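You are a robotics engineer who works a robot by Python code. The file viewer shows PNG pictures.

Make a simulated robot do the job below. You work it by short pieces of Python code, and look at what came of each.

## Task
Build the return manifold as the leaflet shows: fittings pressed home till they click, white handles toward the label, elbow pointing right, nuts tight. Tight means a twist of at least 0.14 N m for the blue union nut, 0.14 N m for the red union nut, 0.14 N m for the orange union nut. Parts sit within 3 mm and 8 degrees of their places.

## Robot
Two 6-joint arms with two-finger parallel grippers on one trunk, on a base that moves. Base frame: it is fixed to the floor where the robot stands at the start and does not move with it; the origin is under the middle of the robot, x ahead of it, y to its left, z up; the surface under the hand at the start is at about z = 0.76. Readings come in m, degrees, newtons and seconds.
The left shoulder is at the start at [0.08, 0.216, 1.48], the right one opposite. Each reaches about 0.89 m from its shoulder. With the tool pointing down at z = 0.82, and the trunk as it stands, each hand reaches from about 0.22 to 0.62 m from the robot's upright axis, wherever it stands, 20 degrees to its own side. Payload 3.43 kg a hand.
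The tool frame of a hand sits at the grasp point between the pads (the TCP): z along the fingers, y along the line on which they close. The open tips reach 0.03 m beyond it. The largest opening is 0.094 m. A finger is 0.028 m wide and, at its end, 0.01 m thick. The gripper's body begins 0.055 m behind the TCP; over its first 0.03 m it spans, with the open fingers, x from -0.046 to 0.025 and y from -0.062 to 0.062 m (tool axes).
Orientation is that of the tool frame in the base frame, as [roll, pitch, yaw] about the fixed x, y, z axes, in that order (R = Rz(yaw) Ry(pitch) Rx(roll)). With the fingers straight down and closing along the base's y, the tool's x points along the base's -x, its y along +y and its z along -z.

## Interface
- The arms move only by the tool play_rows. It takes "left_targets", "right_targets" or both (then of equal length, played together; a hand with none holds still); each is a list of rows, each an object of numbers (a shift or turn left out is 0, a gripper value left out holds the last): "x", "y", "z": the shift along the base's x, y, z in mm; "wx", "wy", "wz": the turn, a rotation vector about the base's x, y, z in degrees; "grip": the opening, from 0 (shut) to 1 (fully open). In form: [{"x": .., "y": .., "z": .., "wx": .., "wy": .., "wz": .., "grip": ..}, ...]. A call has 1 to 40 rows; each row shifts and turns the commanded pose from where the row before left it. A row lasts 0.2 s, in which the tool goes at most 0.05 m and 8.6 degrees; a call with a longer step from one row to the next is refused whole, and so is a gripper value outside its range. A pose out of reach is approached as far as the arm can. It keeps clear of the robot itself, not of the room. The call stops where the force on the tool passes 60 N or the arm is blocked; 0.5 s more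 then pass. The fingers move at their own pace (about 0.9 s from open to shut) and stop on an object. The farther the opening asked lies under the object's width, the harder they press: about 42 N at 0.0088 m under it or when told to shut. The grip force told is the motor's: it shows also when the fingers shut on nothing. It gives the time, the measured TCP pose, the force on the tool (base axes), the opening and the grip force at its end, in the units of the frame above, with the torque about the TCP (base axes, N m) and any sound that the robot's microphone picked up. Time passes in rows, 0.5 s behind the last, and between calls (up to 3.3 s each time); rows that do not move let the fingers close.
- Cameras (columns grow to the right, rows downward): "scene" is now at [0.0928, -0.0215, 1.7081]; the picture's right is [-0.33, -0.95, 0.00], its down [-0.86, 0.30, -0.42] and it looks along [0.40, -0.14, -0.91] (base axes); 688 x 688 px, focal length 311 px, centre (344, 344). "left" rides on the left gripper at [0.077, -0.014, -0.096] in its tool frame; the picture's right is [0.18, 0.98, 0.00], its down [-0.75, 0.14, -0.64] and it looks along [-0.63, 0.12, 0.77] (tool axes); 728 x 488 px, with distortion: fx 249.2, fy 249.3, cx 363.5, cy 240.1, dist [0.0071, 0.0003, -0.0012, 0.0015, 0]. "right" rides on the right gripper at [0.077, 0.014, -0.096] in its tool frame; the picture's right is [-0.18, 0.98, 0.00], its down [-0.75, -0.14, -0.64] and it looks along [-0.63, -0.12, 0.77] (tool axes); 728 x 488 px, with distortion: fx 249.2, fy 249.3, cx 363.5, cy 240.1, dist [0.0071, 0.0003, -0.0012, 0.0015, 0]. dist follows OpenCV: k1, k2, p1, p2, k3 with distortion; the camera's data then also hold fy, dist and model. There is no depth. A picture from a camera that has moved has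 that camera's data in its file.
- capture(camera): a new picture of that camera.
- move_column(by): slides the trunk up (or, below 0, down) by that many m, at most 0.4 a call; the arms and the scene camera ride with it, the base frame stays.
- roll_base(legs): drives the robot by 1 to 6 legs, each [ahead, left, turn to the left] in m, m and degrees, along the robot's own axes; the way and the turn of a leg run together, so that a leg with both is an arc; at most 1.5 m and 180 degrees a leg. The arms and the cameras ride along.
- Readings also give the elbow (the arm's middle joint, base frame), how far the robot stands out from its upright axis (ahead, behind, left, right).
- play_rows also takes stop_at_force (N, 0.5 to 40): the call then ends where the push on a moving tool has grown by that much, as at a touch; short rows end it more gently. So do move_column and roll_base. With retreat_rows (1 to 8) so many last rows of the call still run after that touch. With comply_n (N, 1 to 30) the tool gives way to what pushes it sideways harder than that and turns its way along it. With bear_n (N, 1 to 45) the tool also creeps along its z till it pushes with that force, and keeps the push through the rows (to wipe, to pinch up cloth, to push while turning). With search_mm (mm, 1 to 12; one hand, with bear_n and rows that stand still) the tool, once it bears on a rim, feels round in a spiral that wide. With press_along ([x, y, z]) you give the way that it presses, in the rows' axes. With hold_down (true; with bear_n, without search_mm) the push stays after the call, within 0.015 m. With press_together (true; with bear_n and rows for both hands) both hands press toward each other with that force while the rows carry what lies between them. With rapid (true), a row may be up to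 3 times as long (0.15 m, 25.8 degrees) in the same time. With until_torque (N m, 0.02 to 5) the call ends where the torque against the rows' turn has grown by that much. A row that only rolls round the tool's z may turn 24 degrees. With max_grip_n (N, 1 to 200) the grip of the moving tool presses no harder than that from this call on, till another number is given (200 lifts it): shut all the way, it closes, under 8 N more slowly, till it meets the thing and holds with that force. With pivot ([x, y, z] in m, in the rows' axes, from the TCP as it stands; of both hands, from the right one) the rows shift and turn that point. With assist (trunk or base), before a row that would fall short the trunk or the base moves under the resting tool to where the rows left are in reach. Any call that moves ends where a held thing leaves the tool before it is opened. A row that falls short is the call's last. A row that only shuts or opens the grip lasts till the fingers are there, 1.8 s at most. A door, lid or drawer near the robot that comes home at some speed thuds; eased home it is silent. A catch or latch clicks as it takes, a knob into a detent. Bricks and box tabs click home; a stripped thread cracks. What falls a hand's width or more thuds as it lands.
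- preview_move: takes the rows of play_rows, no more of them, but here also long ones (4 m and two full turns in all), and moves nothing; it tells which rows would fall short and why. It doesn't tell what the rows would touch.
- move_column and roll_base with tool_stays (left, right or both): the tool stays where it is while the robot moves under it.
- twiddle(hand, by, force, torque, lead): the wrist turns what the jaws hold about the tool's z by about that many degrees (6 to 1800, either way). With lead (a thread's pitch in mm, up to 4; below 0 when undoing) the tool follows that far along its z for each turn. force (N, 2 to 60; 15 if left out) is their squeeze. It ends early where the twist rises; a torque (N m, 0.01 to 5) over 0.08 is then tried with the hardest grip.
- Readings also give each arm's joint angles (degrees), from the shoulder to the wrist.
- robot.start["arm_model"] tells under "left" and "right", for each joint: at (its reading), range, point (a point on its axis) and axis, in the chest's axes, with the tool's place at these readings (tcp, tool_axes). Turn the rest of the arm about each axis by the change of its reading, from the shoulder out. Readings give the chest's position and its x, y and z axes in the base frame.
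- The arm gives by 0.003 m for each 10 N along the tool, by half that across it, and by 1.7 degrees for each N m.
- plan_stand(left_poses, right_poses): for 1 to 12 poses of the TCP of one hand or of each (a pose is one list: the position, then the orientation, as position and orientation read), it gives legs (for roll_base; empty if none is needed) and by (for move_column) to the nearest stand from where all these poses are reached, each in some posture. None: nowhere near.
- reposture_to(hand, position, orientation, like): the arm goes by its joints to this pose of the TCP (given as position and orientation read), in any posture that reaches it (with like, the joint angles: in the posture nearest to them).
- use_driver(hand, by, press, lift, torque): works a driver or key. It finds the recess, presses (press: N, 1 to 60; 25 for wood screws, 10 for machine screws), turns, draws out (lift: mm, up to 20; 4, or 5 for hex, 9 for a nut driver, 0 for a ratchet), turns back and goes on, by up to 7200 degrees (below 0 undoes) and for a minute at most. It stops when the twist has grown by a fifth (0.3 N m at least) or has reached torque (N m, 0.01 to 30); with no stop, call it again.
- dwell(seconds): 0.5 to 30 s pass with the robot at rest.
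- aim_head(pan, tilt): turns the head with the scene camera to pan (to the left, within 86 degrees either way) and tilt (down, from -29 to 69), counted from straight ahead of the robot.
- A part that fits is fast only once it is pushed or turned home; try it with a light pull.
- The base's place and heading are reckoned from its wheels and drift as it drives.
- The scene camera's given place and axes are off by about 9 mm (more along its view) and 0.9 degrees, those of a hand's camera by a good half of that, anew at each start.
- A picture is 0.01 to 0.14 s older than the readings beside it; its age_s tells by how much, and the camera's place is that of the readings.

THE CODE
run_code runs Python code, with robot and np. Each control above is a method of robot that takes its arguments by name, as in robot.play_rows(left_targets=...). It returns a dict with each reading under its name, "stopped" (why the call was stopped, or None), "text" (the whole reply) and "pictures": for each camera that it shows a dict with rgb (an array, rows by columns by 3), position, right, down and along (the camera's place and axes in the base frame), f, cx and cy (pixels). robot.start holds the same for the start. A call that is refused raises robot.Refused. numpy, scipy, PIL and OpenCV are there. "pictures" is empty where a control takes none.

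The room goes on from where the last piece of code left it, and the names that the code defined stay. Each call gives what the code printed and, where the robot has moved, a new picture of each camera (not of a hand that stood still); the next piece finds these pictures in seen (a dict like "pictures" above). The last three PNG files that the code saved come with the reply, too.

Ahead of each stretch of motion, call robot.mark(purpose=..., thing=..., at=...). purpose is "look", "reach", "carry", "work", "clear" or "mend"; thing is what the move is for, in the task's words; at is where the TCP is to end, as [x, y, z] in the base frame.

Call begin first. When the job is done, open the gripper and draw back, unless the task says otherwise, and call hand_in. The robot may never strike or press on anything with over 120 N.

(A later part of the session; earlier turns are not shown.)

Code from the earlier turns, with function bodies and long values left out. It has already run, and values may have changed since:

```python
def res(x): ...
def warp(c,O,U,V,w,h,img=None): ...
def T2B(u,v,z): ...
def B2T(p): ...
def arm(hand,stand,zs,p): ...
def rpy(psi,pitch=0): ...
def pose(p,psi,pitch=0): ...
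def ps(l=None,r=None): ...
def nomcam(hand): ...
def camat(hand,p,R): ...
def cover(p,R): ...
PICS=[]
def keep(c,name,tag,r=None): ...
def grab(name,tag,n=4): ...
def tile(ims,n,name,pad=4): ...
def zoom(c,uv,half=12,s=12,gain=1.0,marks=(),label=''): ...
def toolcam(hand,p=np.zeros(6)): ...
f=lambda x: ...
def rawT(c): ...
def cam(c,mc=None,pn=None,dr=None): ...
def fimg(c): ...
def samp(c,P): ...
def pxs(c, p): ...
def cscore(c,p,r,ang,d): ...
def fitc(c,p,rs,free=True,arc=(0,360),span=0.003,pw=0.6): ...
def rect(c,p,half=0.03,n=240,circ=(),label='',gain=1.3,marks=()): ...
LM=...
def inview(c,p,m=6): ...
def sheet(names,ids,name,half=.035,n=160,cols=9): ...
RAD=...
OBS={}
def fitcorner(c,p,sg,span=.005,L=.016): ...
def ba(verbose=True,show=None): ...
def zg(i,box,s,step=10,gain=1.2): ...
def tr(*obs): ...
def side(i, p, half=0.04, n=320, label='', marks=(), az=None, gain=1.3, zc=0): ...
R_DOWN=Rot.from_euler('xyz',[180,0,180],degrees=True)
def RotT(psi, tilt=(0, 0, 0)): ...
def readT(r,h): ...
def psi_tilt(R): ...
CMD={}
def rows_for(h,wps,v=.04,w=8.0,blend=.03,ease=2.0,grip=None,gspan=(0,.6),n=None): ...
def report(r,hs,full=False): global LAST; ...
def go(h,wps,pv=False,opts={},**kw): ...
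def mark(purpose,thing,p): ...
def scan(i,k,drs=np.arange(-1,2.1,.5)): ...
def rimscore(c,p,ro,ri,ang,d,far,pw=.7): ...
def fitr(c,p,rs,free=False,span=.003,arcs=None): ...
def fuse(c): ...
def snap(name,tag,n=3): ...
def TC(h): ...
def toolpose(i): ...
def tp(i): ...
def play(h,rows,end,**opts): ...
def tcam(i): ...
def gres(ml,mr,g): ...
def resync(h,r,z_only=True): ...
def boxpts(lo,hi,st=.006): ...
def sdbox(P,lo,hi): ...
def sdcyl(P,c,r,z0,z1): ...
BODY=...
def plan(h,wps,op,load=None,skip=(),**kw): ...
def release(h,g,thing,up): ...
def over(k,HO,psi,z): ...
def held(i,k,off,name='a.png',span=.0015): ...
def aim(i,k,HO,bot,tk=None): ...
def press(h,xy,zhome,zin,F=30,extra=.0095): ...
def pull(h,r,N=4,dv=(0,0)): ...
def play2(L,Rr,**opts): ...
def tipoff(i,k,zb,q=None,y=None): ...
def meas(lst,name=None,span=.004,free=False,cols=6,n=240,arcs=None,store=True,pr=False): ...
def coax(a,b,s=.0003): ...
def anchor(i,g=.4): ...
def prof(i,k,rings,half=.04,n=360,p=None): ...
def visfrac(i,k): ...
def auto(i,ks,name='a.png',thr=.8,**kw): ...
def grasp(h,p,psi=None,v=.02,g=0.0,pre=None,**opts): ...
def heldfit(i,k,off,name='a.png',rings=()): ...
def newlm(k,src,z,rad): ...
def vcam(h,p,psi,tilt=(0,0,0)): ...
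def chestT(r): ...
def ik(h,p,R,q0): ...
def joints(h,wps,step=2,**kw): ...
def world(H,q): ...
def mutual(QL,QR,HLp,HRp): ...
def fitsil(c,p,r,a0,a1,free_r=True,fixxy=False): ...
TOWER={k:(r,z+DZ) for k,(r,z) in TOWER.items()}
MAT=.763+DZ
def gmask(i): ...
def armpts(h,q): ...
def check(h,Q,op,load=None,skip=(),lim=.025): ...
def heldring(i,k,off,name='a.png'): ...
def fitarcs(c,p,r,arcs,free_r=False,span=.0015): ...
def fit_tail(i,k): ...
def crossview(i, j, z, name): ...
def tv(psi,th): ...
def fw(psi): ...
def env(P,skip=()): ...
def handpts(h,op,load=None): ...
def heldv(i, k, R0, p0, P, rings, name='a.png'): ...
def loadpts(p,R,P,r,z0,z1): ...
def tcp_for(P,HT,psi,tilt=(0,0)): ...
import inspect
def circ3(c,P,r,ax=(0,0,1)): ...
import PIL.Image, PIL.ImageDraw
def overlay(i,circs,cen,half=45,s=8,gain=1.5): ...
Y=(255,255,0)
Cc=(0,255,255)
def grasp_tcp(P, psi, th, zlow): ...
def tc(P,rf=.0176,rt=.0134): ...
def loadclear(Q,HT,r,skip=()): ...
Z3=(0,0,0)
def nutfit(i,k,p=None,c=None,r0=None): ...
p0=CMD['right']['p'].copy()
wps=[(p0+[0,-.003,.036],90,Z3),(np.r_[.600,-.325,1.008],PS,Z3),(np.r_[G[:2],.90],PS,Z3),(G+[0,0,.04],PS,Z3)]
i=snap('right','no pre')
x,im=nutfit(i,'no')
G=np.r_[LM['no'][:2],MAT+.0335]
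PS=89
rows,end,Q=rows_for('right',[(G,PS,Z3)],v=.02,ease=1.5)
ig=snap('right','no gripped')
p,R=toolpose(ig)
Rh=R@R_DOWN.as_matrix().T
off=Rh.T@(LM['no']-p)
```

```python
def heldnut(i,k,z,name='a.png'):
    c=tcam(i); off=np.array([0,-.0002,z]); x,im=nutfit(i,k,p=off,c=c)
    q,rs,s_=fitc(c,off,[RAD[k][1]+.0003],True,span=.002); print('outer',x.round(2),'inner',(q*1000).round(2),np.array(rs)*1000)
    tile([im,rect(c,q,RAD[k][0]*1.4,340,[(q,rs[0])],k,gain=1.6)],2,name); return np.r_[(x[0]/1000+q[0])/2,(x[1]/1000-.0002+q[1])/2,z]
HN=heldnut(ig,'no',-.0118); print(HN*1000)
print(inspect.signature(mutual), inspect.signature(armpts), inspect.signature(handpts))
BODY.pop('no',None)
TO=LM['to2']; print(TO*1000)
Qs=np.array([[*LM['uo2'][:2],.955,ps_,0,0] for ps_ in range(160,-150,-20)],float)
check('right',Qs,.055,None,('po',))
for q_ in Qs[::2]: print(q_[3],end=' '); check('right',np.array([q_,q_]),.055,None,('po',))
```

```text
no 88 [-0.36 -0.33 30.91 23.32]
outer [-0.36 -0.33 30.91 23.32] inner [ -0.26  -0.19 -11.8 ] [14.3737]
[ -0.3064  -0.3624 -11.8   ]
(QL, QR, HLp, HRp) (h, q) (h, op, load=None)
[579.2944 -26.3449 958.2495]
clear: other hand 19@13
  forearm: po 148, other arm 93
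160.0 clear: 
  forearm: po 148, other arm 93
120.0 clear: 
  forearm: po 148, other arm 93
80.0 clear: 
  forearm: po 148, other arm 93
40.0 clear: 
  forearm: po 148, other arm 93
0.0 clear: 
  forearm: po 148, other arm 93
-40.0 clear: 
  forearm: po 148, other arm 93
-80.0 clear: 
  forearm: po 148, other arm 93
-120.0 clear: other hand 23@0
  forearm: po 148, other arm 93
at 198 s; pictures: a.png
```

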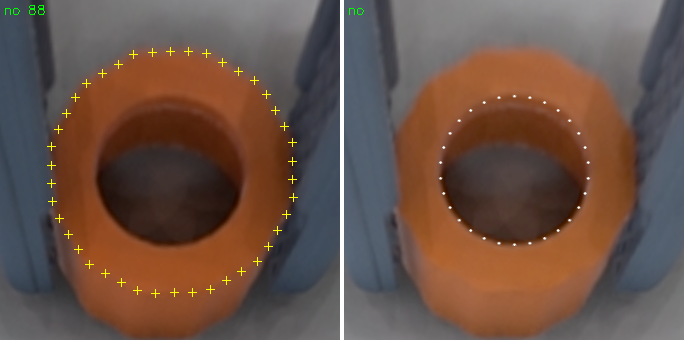

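```python
HN=np.array([-.0003,-.00025,-.0118]); HB=np.r_[HN[:2],-.0335]
PS=89; hov=tcp_for(TO+[0,0,.006],HB,PS,(0,0)); p0=CMD['right']['p'].copy()
wps=[(p0+[0,0,.05],PS,Z3),(np.r_[.665,-.30,.97],PS,Z3),(np.r_[.640,-.10,1.015],PS,Z3),(hov+[0.003,-0.003,.014],PS,Z3),(hov,PS,Z3)]
rows,end=plan('right',wps,.047,blend=.035); _,_,Q=rows_for('right',wps,blend=.035); m=loadclear(Q,HB,.0243)
if m>.004:
    mark('carry','orange union nut',hov-[0,0,.038]); r=play('right',rows,end)
    i=snap('right','no hover'); j=snap('left','no hover L'); PICS[j]['pn']=PICS[47]['pn']
    p,R=toolpose(i); Rh=R@R_DOWN.as_matrix().T; B=p+Rh@HB; print('bottom',B*1000,'target',TO*1000,(TO-B)*1000)
    def nc(B,ro=.0235,ri=.0144): return [(B,ro,Y),(B+[0,0,.0217],ro,Y),(B+[0,0,.0217],ri,Y)]
    circs=nc(B)+[(TO,.0134,Cc),(TO,.011,Cc),(LM['uo2']-[0,0,.007],.0187,Cc)]
    tile([overlay(i,circs,B+[0,0,.005],half=60,s=6,gain=1.6),overlay(j,circs,B+[0,0,-.005],half=60,s=6)],2,'a.png')
```

```text
16 rows: every row is in reach
clear: table 3@0, po 10@16, pb 10@8.5, pr 15@11
  forearm: pb 116, other arm 99
load: po 6@16.0, pr 20@11.5, pb 25@8.75
right t=201.7 pos [577.9 -25.3 997.1] err [-1.2  0.7 -0.6] psi 88.9 tilt [-0.11 -0.3 ] F [-0.4  0.6 -0.6] M [ 0.015 -0.028 -0.03 ] open 46.8 gf 41.4 q [-31.4, 9.2, 0.0, 101.0, -0.1, -110.2, -57.6]
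  chest z 1.4802 stopped: None ["right joints allow a turn about the tool's z of: [230.0, -110.0]"]
bottom [579.0681 -25.7617 964.3507] target [579.2944 -26.3449 958.2495] [ 0.2263 -0.5832 -6.1012]
at 202 s; pictures: scene, right, a.png
```

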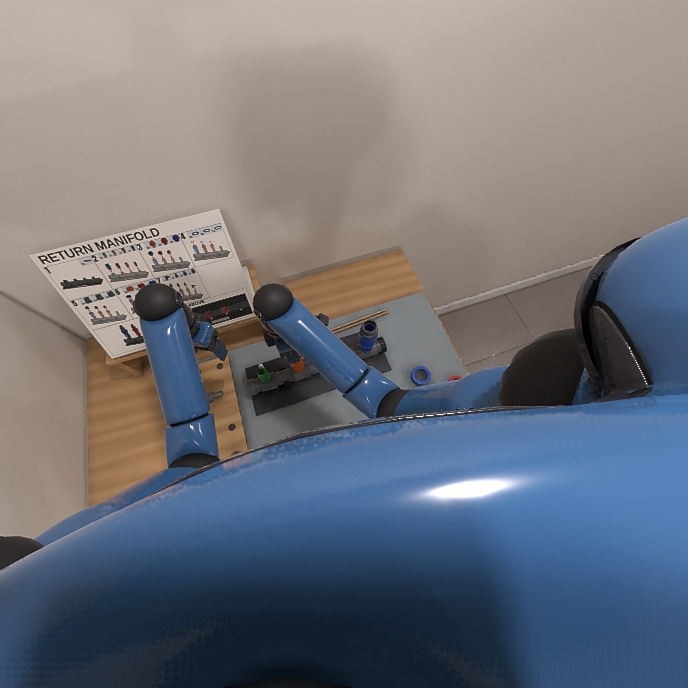

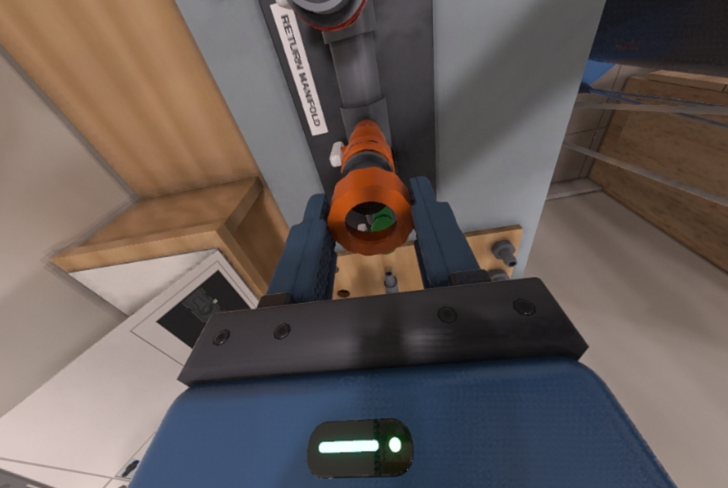

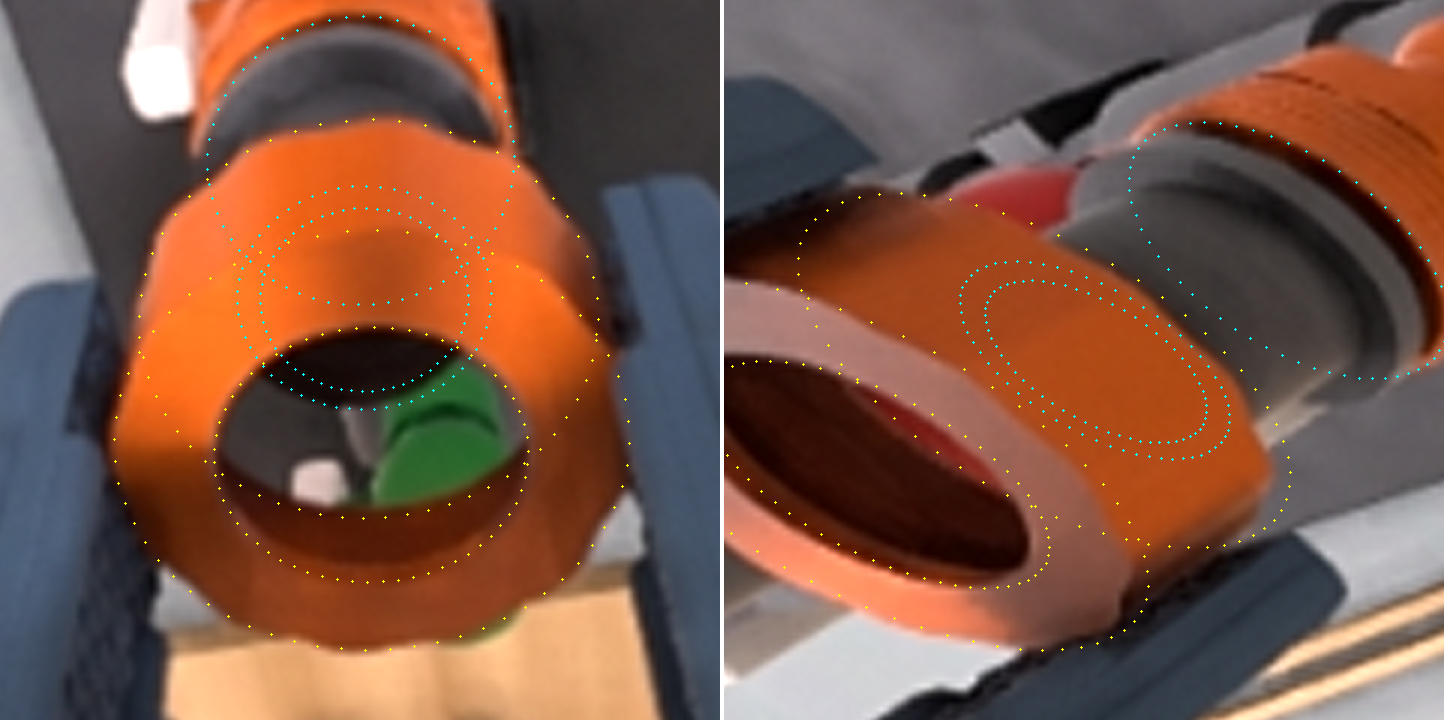

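```python
meas([(i,k) for k in ['lFR','lNR','lFL','lNL','bo']],'b.png',n=180,pr=True,span=.004); ba(verbose=False)
p,R=toolpose(i); Rh=R@R_DOWN.as_matrix().T; B=p+Rh@HB; TO=LM['to2']; print('bottom',B*1000,'target',TO*1000,(TO-B)*1000)
circs=nc(B)+[(TO,.0134,Cc),(TO,.011,Cc),(LM['uo2']-[0,0,.007],.0187,Cc)]
q,rs,s_=fitc(cam(j),B+[0,0,.0217],[.0144],False,span=.003); print('left view of nut top',(q-B)*1000)
tile([overlay(i,circs,B+[0,0,.005],half=60,s=6,gain=1.6),overlay(j,circs,B+[0,0,.005],half=60,s=6)],2,'a.png')
```

```text
lFL/89 [ 1.8 -0.5]; lNL/89 [ 1.3 -0.4]; bo/89 [ 2.1 -3. ]
bottom [578.0192 -25.4854 964.7553] target [579.3158 -26.3482 958.2984] [ 1.2966 -0.8628 -6.4569]
left view of nut top [-0.2801 -1.581  21.7   ]
at 202 s; pictures: b.png, a.png
```

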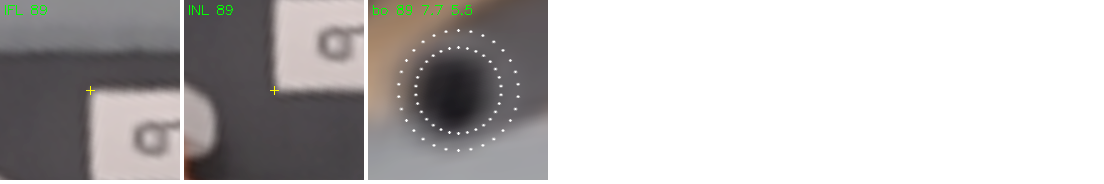

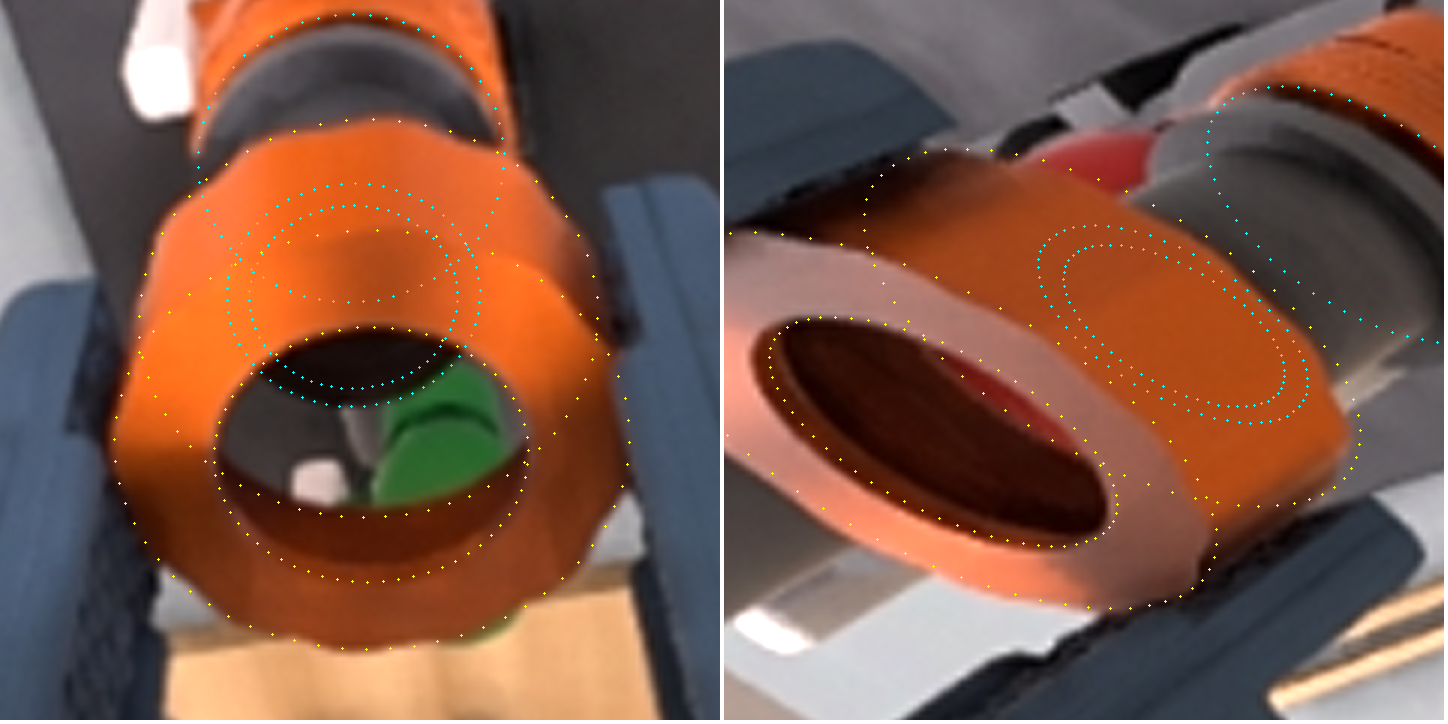

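```python
OBS.pop((i,'bo'),None); ba(verbose=False)
p,R=toolpose(i); Rh=R@R_DOWN.as_matrix().T; B=p+Rh@HB; d=LM['to2']-B; print(d*1000); d[1]+=.0004
anchor(i,.3); tgt=p+[d[0],d[1],0]; print(tgt*1000, CMD['right']['p']*1000)
zs=LM['uo2'][2]-.007+.0335
mark('carry','orange union nut',np.r_[tgt[:2],zs])
r=go('right',[(np.r_[tgt[:2],p[2]-.005],PS,Z3),(np.r_[tgt[:2],zs-.004],PS,Z3)],v=.005,blend=.003,ease=1,opts=dict(stop_at_force=3))
print('zs',zs)
i2=snap('right','no down'); j2=snap('left','no down L'); PICS[j2]['pn']=PICS[47]['pn']
meas([(i2,k) for k in ['lFR','lNR','lFL','lNL']],None,n=180,pr=True,span=.004); ba(verbose=False)
p,R=toolpose(i2); Rh=R@R_DOWN.as_matrix().T; B=p+Rh@HB; print(p*1000,(B-LM['uo2'])*1000)
circs=nc(B)+[(TO,.0134,Cc),(TO,.011,Cc)]
tile([overlay(i2,circs,B+[0,0,.015],half=60,s=6,gain=1.6),overlay(j2,circs,B+[0,0,.005],half=60,s=6)],2,'a.png')
```

```text
[ 1.3062 -0.9214 -5.916 ]
[578.9873 -25.6219 997.6915] [578.6391 -25.7585 997.7321]
right t=204.4 pos [578.6 -25.5 956.7] err [-0.4  0.1  0.9] psi 88.9 tilt [-0.11 -0.3 ] F [-1.2 -0.8  1. ] M [ 0.017  0.023 -0.02 ] open 46.8 gf 41.9 q [-31.2, 8.2, 0.0, 95.0, -0.1, -103.2, -57.8]
  chest z 1.4801 stopped: stopped in row 10 (right hand): the force on the tool changed by as much as was asked; the commanded pose now lies on the row's line, as far along as the tool got ["right joints allow a turn about the tool's z of: [230.0, -110.0]", "stopped in row 10 (right hand): the force on the tool changed by as much as was asked; the commanded pose now lies on the row's line, as far along as the tool got"]
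zs 0.9597887657005992
lFL/91 [ 0.7 -0.6]; lNL/91 [ 0.4 -0.4]
[578.793  -25.7585 957.5946] [-0.3216  0.2443 -9.2121]
at 204 s; pictures: scene, right, a.png
```

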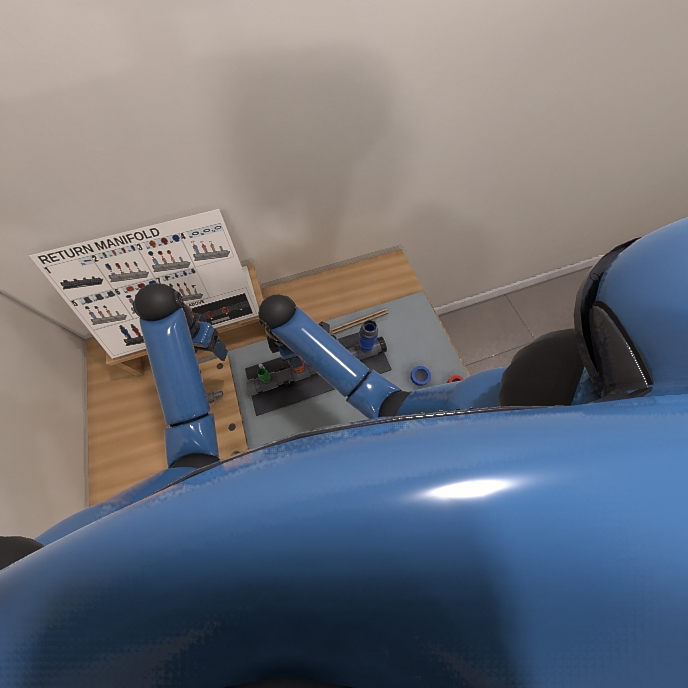

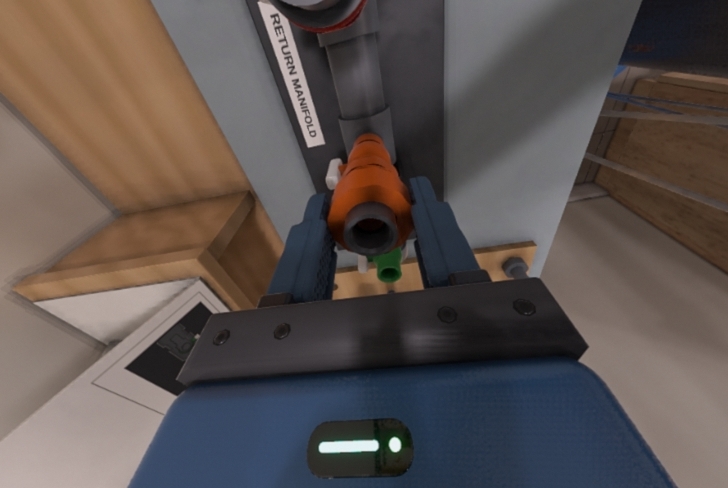

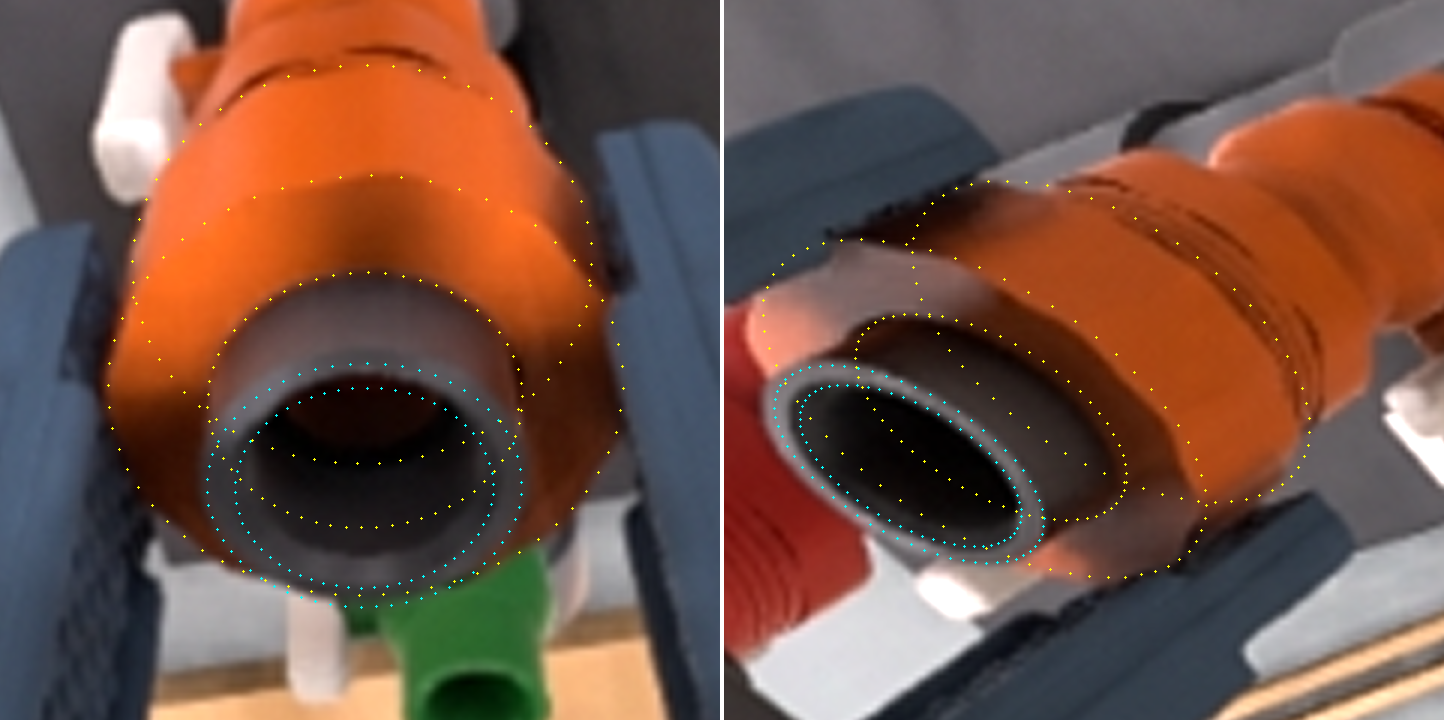

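```python
CMD['right']['p'][2]=.957
mark('work','orange union nut',CMD['right']['p']-[0,0,.001])
def stroke(h,deg,step=16,**opts):
    n=int(np.ceil(abs(deg)/step)); rows=[{'wz':-deg/n}]*n
    r=robot.play_rows(**{h+'_targets':rows},**opts); report(r,[h]); print(r.get('heard'))
    return r
r=stroke('right',155,bear_n=4,until_torque=.1)
print(r['text'][-700:])
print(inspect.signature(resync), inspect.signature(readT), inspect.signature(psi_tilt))
```

```text
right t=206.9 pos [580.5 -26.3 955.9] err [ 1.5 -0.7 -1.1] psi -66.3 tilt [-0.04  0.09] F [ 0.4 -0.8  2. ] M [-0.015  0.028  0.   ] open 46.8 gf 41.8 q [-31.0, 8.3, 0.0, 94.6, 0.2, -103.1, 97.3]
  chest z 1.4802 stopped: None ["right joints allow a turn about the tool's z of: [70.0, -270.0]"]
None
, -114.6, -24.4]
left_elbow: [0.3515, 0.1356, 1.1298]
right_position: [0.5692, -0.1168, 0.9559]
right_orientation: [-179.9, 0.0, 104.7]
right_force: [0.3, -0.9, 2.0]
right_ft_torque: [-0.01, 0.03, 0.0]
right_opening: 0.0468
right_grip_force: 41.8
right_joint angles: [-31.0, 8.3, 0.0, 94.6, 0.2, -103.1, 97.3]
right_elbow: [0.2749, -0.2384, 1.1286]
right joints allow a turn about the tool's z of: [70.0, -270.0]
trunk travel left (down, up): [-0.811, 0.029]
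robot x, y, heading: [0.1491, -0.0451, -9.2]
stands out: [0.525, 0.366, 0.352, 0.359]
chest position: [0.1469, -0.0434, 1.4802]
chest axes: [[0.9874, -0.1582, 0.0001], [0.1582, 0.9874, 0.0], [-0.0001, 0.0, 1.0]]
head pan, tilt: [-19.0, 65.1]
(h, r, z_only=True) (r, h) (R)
at 207 s; pictures: scene, right
```

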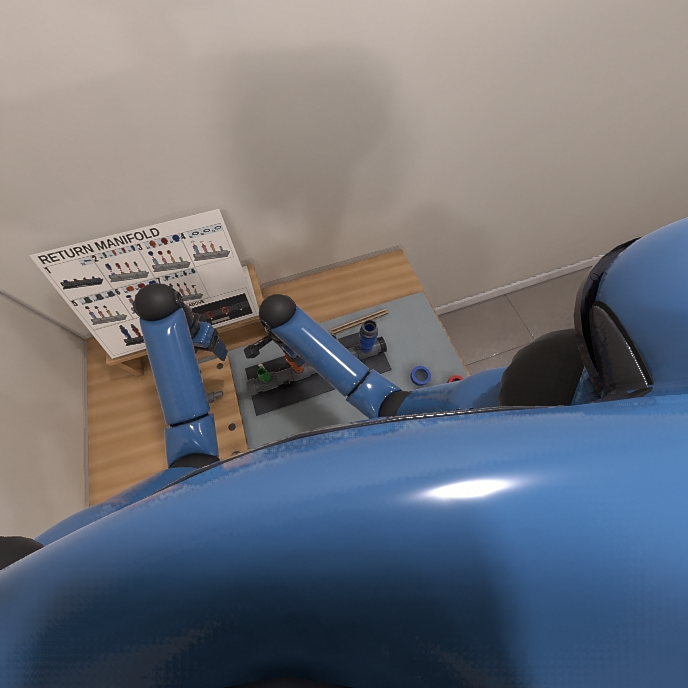

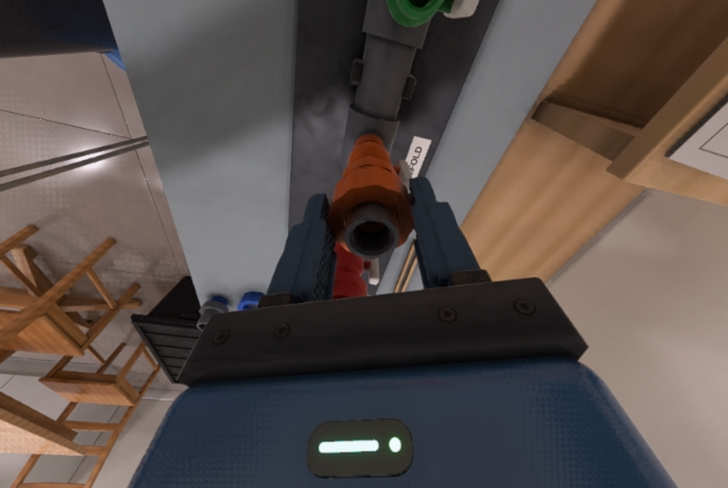

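```python
CMD['right']['psi']=89-155.; CMD['right']['p'][2]=.956
i3=snap('right','no s1'); j3=snap('left','no s1 L'); PICS[j3]['pn']=PICS[47]['pn']
def nuttop(j,k,z0,ro=.0233,ri=.0144,ctr='uo2'):
    c=cam(j); best=[]
    a=np.radians(np.arange(0,360,6.))
    for z in np.arange(-.012,.003,.0001):
        P=np.r_[LM[ctr][:2],z0+z]; best.append((cscore(c,P,ro,a,.7/pxs(c,P)).mean(),z))
    return max(best)
B0=np.r_[LM['uo2'][:2],LM['uo2'][2]-.0092]
tile([overlay(j2,nc(B0),B0+[0,0,.005],half=50,s=7),overlay(j3,nc(B0),B0+[0,0,.005],half=50,s=7)],2,'a.png')
PIL.Image.fromarray(PICS[j3]['rgb'].astype(np.uint8)).save('b.png')
print(r['text'][:300])
```

```text
clock: 206.9
left_position: [0.6472, 0.0679, 1.0203]
left_orientation: [-179.9, -0.3, 143.0]
left_force: [-0.8, 0.0, -0.8]
left_ft_torque: [-0.02, 0.03, -0.02]
left_opening: 0.0654
left_grip_force: 0.2
left_joint angles: [-3.7, 9.1, 0.0, 105.3, -0.1, -114.6, -24.4]
left_elbow: [0.3515, 0.1356, 1.129
at 207 s; pictures: a.png, b.png
```

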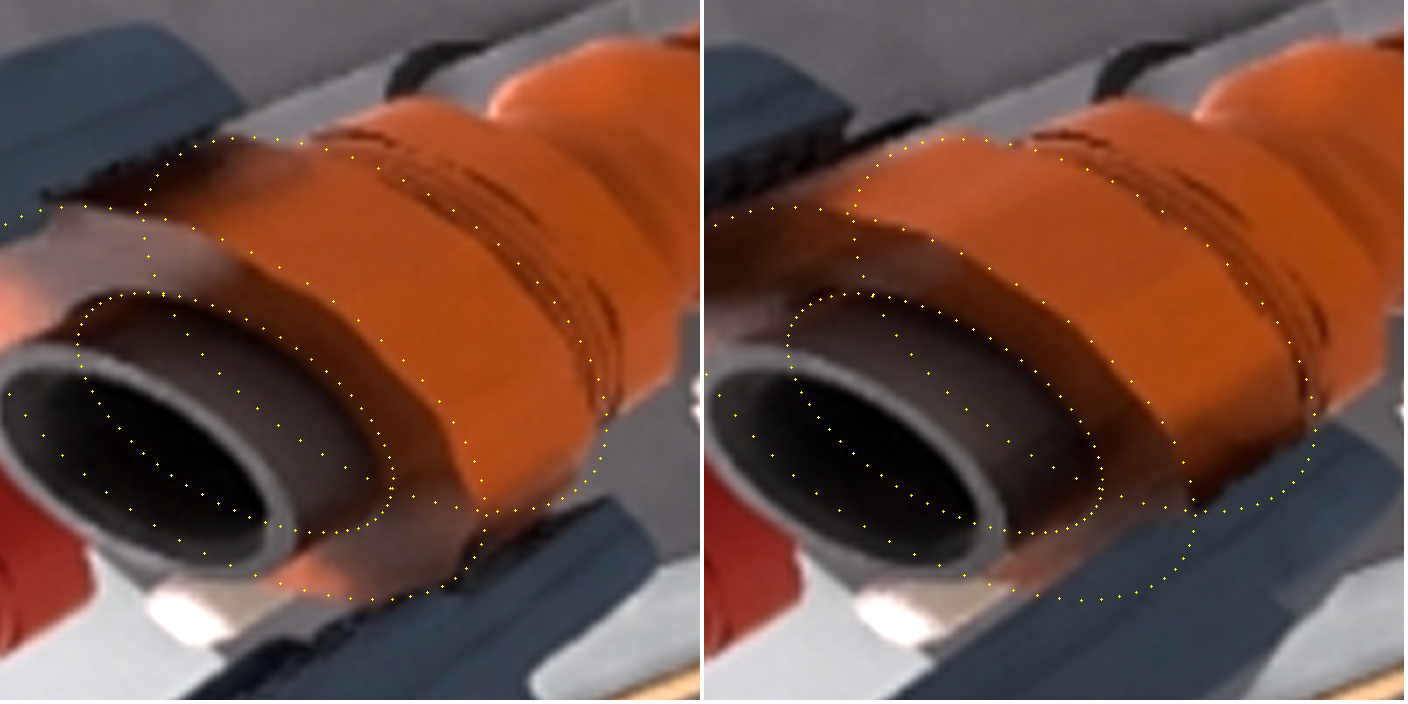

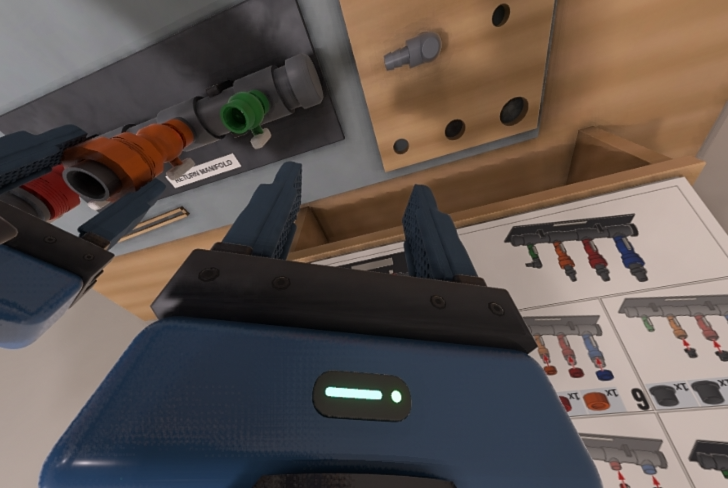

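```python
print(LM['el']*1000,[i_ for (i_,k_) in OBS if k_=='el'])
E=LM['el']
ims=[rect(cam(n),E,.045,450,[(E,.009)],str(n),gain=1.6) for n in (j3,71,73)]
ims+=[side(n,E-[0,0,.015],.04,450,str(n),gain=1.6) for n in (j3,71,89)]
tile(ims,3,'a.png')
rows,end=plan('left',[(np.r_[E[:2],.875],90,Z3)],.04,grip=.45,skip=('el',))
```

```text
[589.     254.5    818.4152] []
17 rows: every row is in reach
clear: other hand 23@0
  forearm: leaflet 179, other arm 91
at 207 s; pictures: scene, a.png
```

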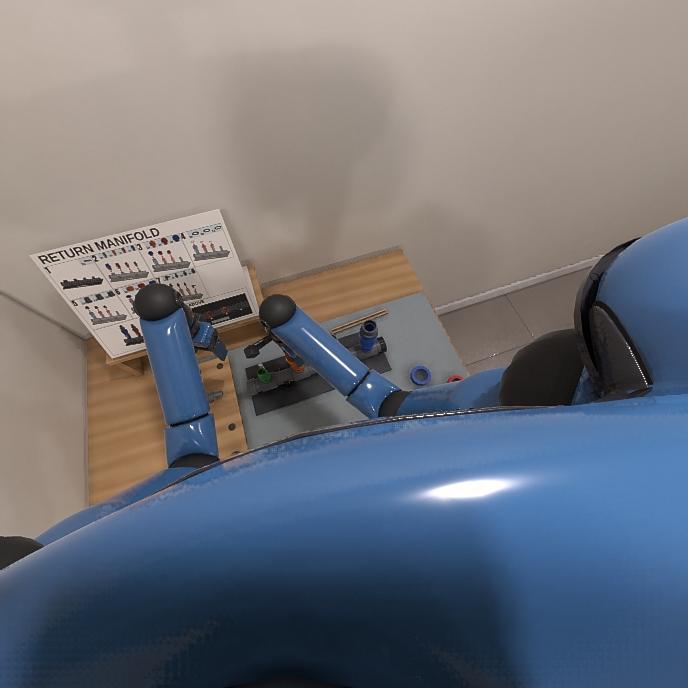

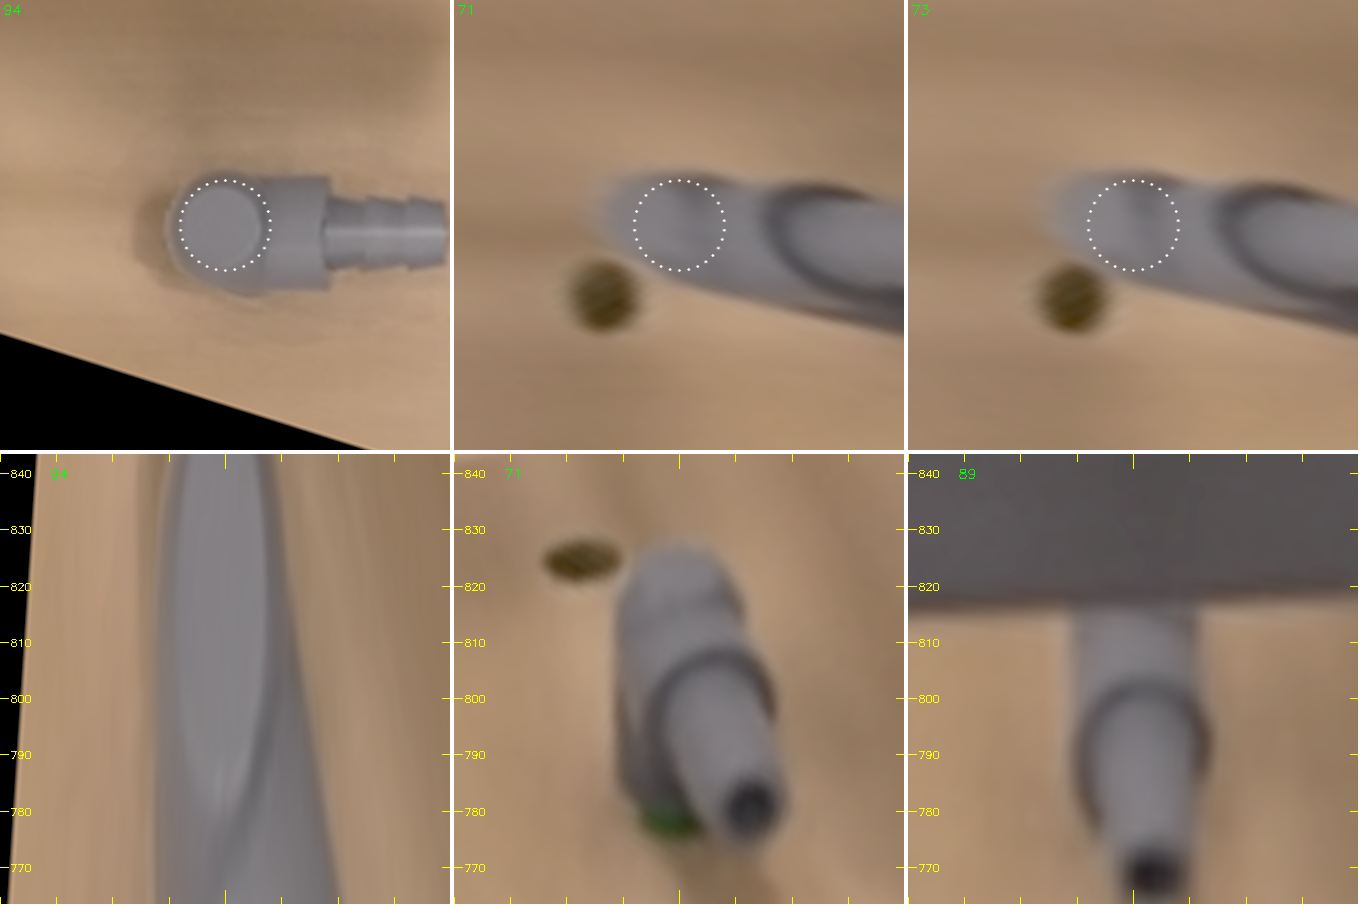

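```python
LM['el']=np.array([.5885,.2553,.8205]); E=LM['el']
rows,end=plan('left',[(np.r_[E[0],E[1]+.002,.875],90,Z3)],.04,grip=.45,skip=('el',))
mark('reach','elbow',np.r_[E[:2],.825]); r=play('left',rows,end)
ie=snap('left','el pre')
tile([rect(cam(ie),E,.045,500,[(E,.009)],'el',gain=1.4),side(ie,E-[0,0,.015],.04,500,gain=1.4)],2,'a.png')
```

```text
17 rows: every row is in reach
clear: other hand 23@0
  forearm: leaflet 180, other arm 92
left t=210.7 pos [587.  256.8 874.2] err [-1.5 -0.5 -0.8] psi 90.0 tilt [-0.2  0.3] F [-0.4 -0.4 -1. ] M [-0.021  0.007  0.   ] open 42.4 gf 0.0 q [10.1, 1.0, 0.0, 88.9, 0.2, -90.1, 80.1]
  chest z 1.4802 stopped: None ["left joints allow a turn about the tool's z of: [250.0, -90.0]"]
at 211 s; pictures: scene, left, a.png
```

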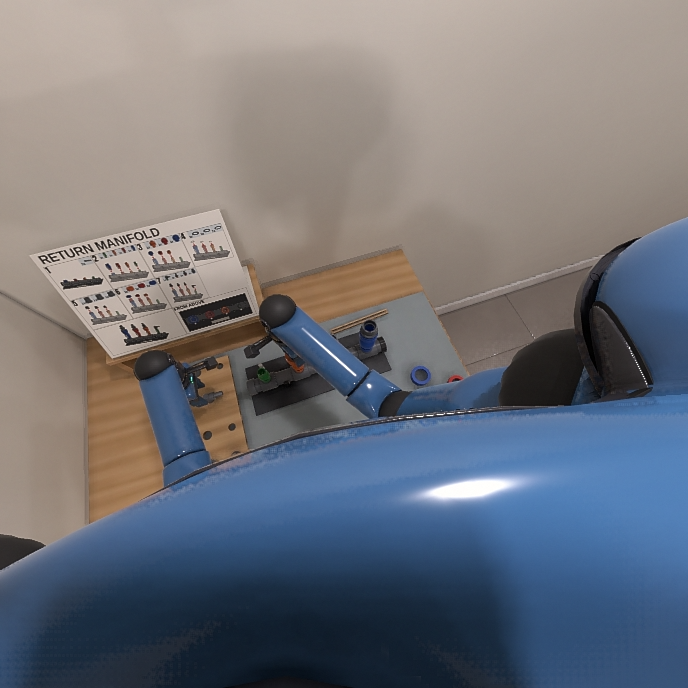

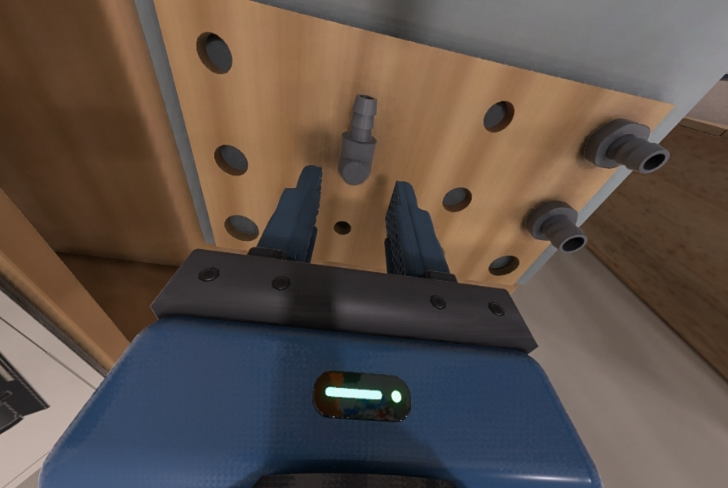

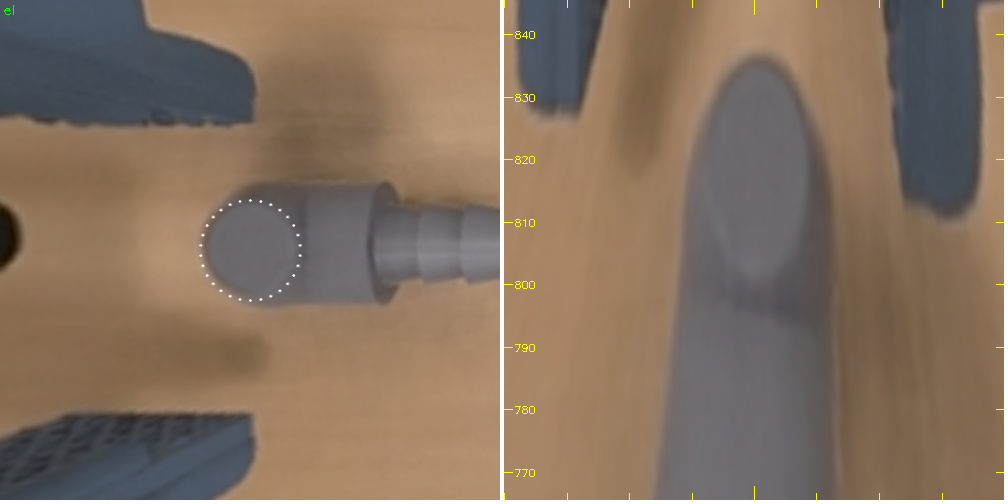

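```python
mark('work','orange union nut',CMD['right']['p']-[0,0,.007])
r=robot.twiddle(hand='right',by=1800,force=15,torque=.2,lead=2.0); report(r,['right']); print(r['text']); print({k:v for k,v in r.items() if k not in ('text','pictures')}.keys())
```

```text
right t=282.5 pos [579.7 -25.7 948. ] err [ 0.7 -0.1 -8. ] psi -36.5 tilt [0.31 1.26] F [-0.2  0.4 -0.2] M [ 0.003 -0.02   0.   ] open 72.3 gf 0.1 q [-30.8, 8.6, 0.0, 92.8, 0.9, -102.3, 67.5]
  chest z 1.4802 stopped: the twist at the wrist rose to the torque asked for ['fingers rolled: 902.0', 'strokes: 7', 'stopped: the twist at the wrist rose to the torque asked for']
clock: 282.5
left_position: [0.6203, 0.1617, 0.8738]
left_orientation: [179.7, -0.2, -99.1]
left_force: [0.3, 0.9, -0.2]
left_mean force: [-0.16, 0.0, 0.08]
left_ft_torque: [0.02, 0.0, -0.02]
left_opening: 0.0424
left_grip_force: 0.2
left_joint angles: [10.0, 1.0, 0.0, 88.9, 0.1, -90.1, 80.0]
left_elbow: [0.3025, 0.1582, 1.1181]
right_position: [0.5685, -0.1161, 0.948]
right_orientation: [-179.5, -1.2, 134.5]
right_force: [-0.1, 0.4, -0.2]
right_mean force: [-0.33, -0.16, 0.26]
right_ft_torque: [0.0, -0.02, 0.0]
right_opening: 0.0723
right_grip_force: 0.1
right_joint angles: [-30.8, 8.6, 0.0, 92.8, 0.9, -102.3, 67.5]
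right_elbow: [0.2768, -0.2329, 1.1287]
trunk travel left (down, up): [-0.811, 0.029]
robot x, y, heading: [0.1491, -0.045, -9.2]
stands out: [0.485, 0.366, 0.352, 0.359]
chest position: [0.1475, -0.0433, 1.4802]
chest axes: [[0.9874, -0.1582, -0.0002], [0.1582, 0.9874, -0.0001], [0.0002, 0.0, 1.0]]
head pan, tilt: [-19.0, 65.1]
fingers rolled: 902.0
strokes: 7
stopped: the twist at the wrist rose to the torque asked for
dict_keys(['stopped', 'clock', 'left_position', 'left_orientation', 'left_force', 'left_mean force', 'left_ft_torque', 'left_opening', 'left_grip_force', 'left_joint angles', 'left_elbow', 'right_position', 'right_orientation', 'right_force', 'right_mean force', 'right_ft_torque', 'right_opening', 'right_grip_force', 'right_joint angles', 'right_elbow', 'trunk travel left (down, up)', 'robot x, y, heading', 'stands out', 'chest position', 'chest axes', 'head pan, tilt', 'fingers rolled', 'strokes'])
at 283 s; pictures: scene, right
```

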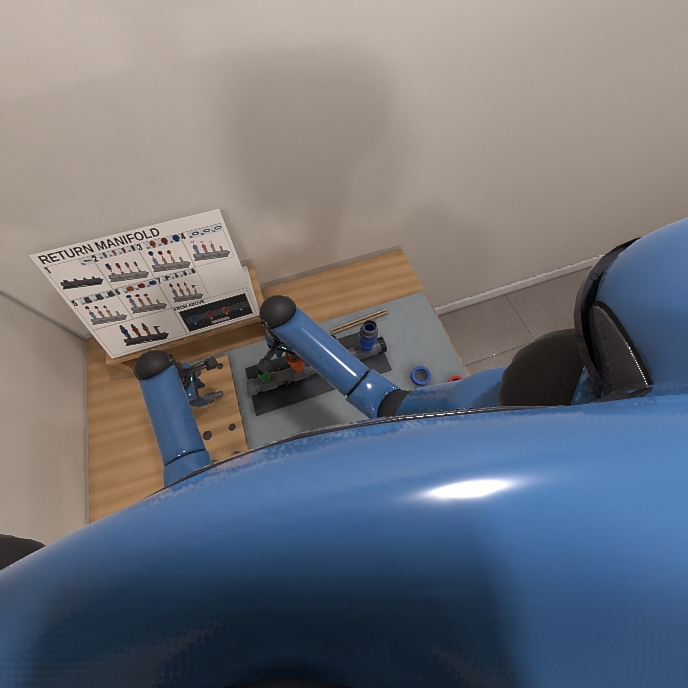

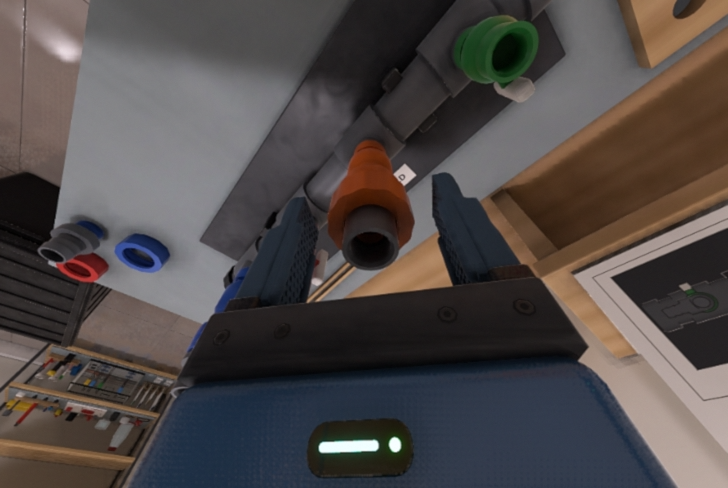

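```python
def sync(h,r):
    p,R=readT(r,h); ps_,tl_=psi_tilt(R); CMD[h]['p']=np.array(p); CMD[h]['psi']=ps_; CMD[h]['tilt']=np.r_[np.array(tl_)[:2],0]; CMD[h]['g']=r[h+'_opening']/.094
print(readT(r,'right'), psi_tilt(readT(r,'right')[1]))
sync('right',r); print(CMD['right'])
i4=snap('right','no tight')
auto(i4,['wg','nb','nr','to2'],'b.png'); meas([(i4,k) for k in ['cNR','cFL']],None,n=180,pr=True,span=.004); ba(verbose=False)
print(toolpose(i4)[0]*1000, LM['to2']*1000)
def nutz(i,k,ctr,ap,name='a.png'):
    c=cam(i); res_=[]
    for z in np.arange(-.002,.016,.00025):
        p=LM[ctr]+[0,0,z]; d=.7/pxs(c,p); best=0
        for a0 in np.arange(0,30,2.):
            a=np.radians(a0+30*np.arange(12)); n=np.c_[np.cos(a),np.sin(a),0*a]; t=np.c_[-np.sin(a),np.cos(a),0*a]
            s=np.linspace(-.85,.85,5)*ap*np.tan(np.radians(15)); P=(p+n[:,None]*ap+t[:,None]*s[None,:,None]).reshape(-1,3); N=np.repeat(n[:,None],5,1).reshape(-1,3)
            v,ok=samp(c,np.array([P+N*d,P-N*d])); e=np.mean(np.linalg.norm(v[0]-v[1],axis=1)**.7)
            if e>best: best,ab=e,a0
        res_.append((best,z,ab))
    b=max(res_); print('nut top above boss top',b[1]*1000,'flats',b[2]); B=LM[ctr]+[0,0,b[1]-.0217]
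    tile([overlay(i,nc(B,ap,RAD[k][1]+.0004),B+[0,0,.018],half=60,s=7,gain=1.8)],1,name); return b[1]
nutz(i4,'no','uo2',.0233)
```

```text
(array([ 0.5797, -0.0257,  0.948 ]), Rotation.from_matrix(array([[-0.8037,  0.5947, -0.022 ],
                            [ 0.5947,  0.8039,  0.0054],
                            [ 0.0209, -0.0087, -0.9997]]))) (np.float64(-36.49476378761241), array([0.3118, 1.262 , 0.    ]))
{'p': array([ 0.5797, -0.0257,  0.948 ]), 'psi': np.float64(-36.49476378761241), 'tilt': array([0.3118, 1.262 , 0.    ]), 'g': 0.7691489361702128}
wg/96 [ 0.2 -0.5]; nb/96 [0.2 0.4]; nr/96 [0.6 0.4]; to2/96 [ 0.2 -0.6]
cNR/96 [0.  0.4]; cFL/96 [-0.6 -0.7]
[579.7589 -25.8765 948.9176] [579.2958 -26.497  958.6585]
nut top above boss top 6.0 flats 8.0
at 283 s; pictures: b.png, a.png
```

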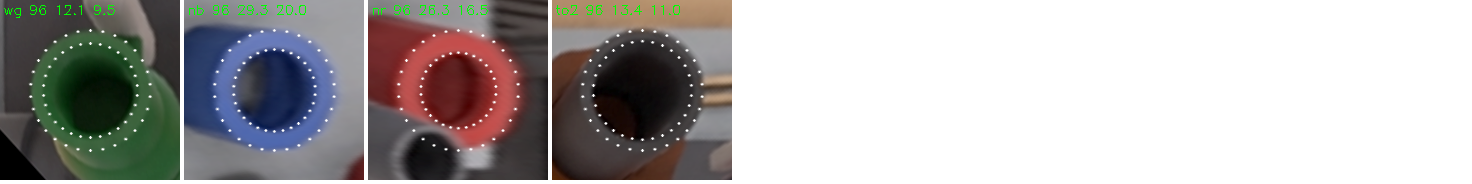

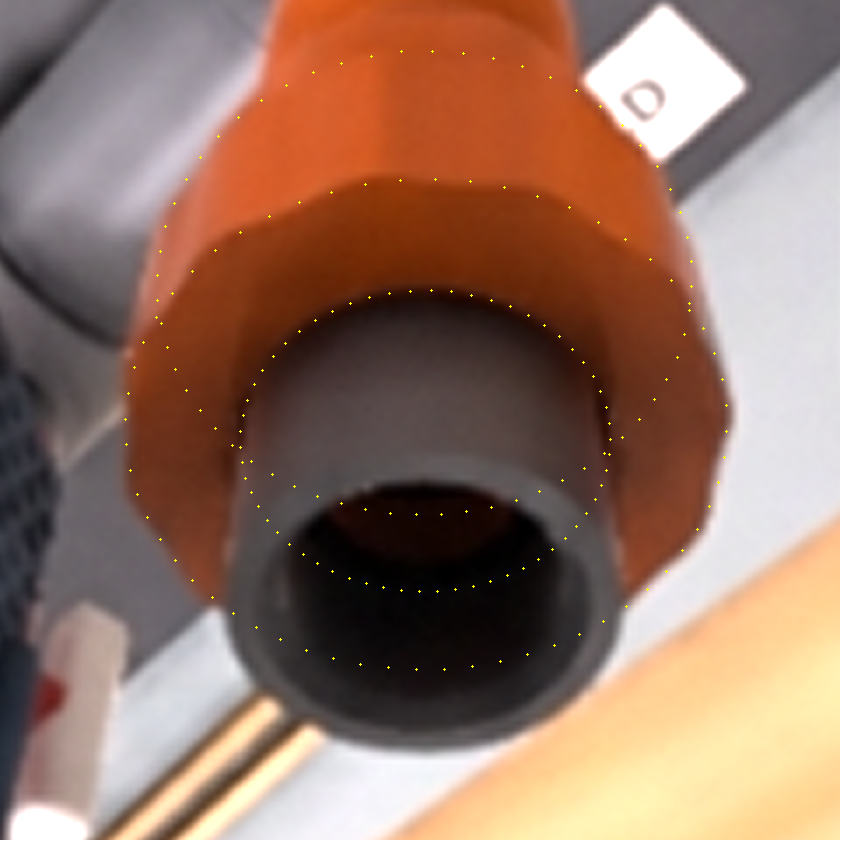

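```python
TOWER['po']=(.0243,.959); p0=CMD['right']['p'].copy(); ps0=CMD['right']['psi']
PS=66; G=np.r_[LM['nr'][:2],MAT+.0335]
wps=[(p0+[0,0,.052],ps0,Z3),(np.r_[.490,-.13,.995],ps0+30,Z3),(np.r_[G[0]+.005,G[1]+.02,.90],PS,Z3),(G+[0,0,.04],PS,Z3)]
rows,end=plan('right',wps+[(G,PS,Z3)],.072,skip=('nr',),blend=.025)
rows,end=plan('right',wps,.072,skip=('nr',),blend=.025)
```

```text
19 rows: right hand would fall short: row 12, 13, 14, 15, 16, 17, 18, 19 (row 12: the arm would meet the robot's body; short by 0.011 m and 2.0 degrees; another posture of the arm reaches the last pose; with assist the robot looks for a place from which the rows are in reach)
clear: po 3@2.5, table 3@19, pr 24@3.5
  forearm: bb 140, other arm 131
18 rows: right hand would fall short: row 12, 13, 14, 15, 16, 17, 18 (row 12: the arm would meet the robot's body; short by 0.009 m and 2.0 degrees; another posture of the arm reaches the last pose; with assist the robot looks for a place from which the rows are in reach)
clear: po 3@2.5, pr 24@3.5
  forearm: po 141, other arm 131
at 283 s; pictures: scene
```

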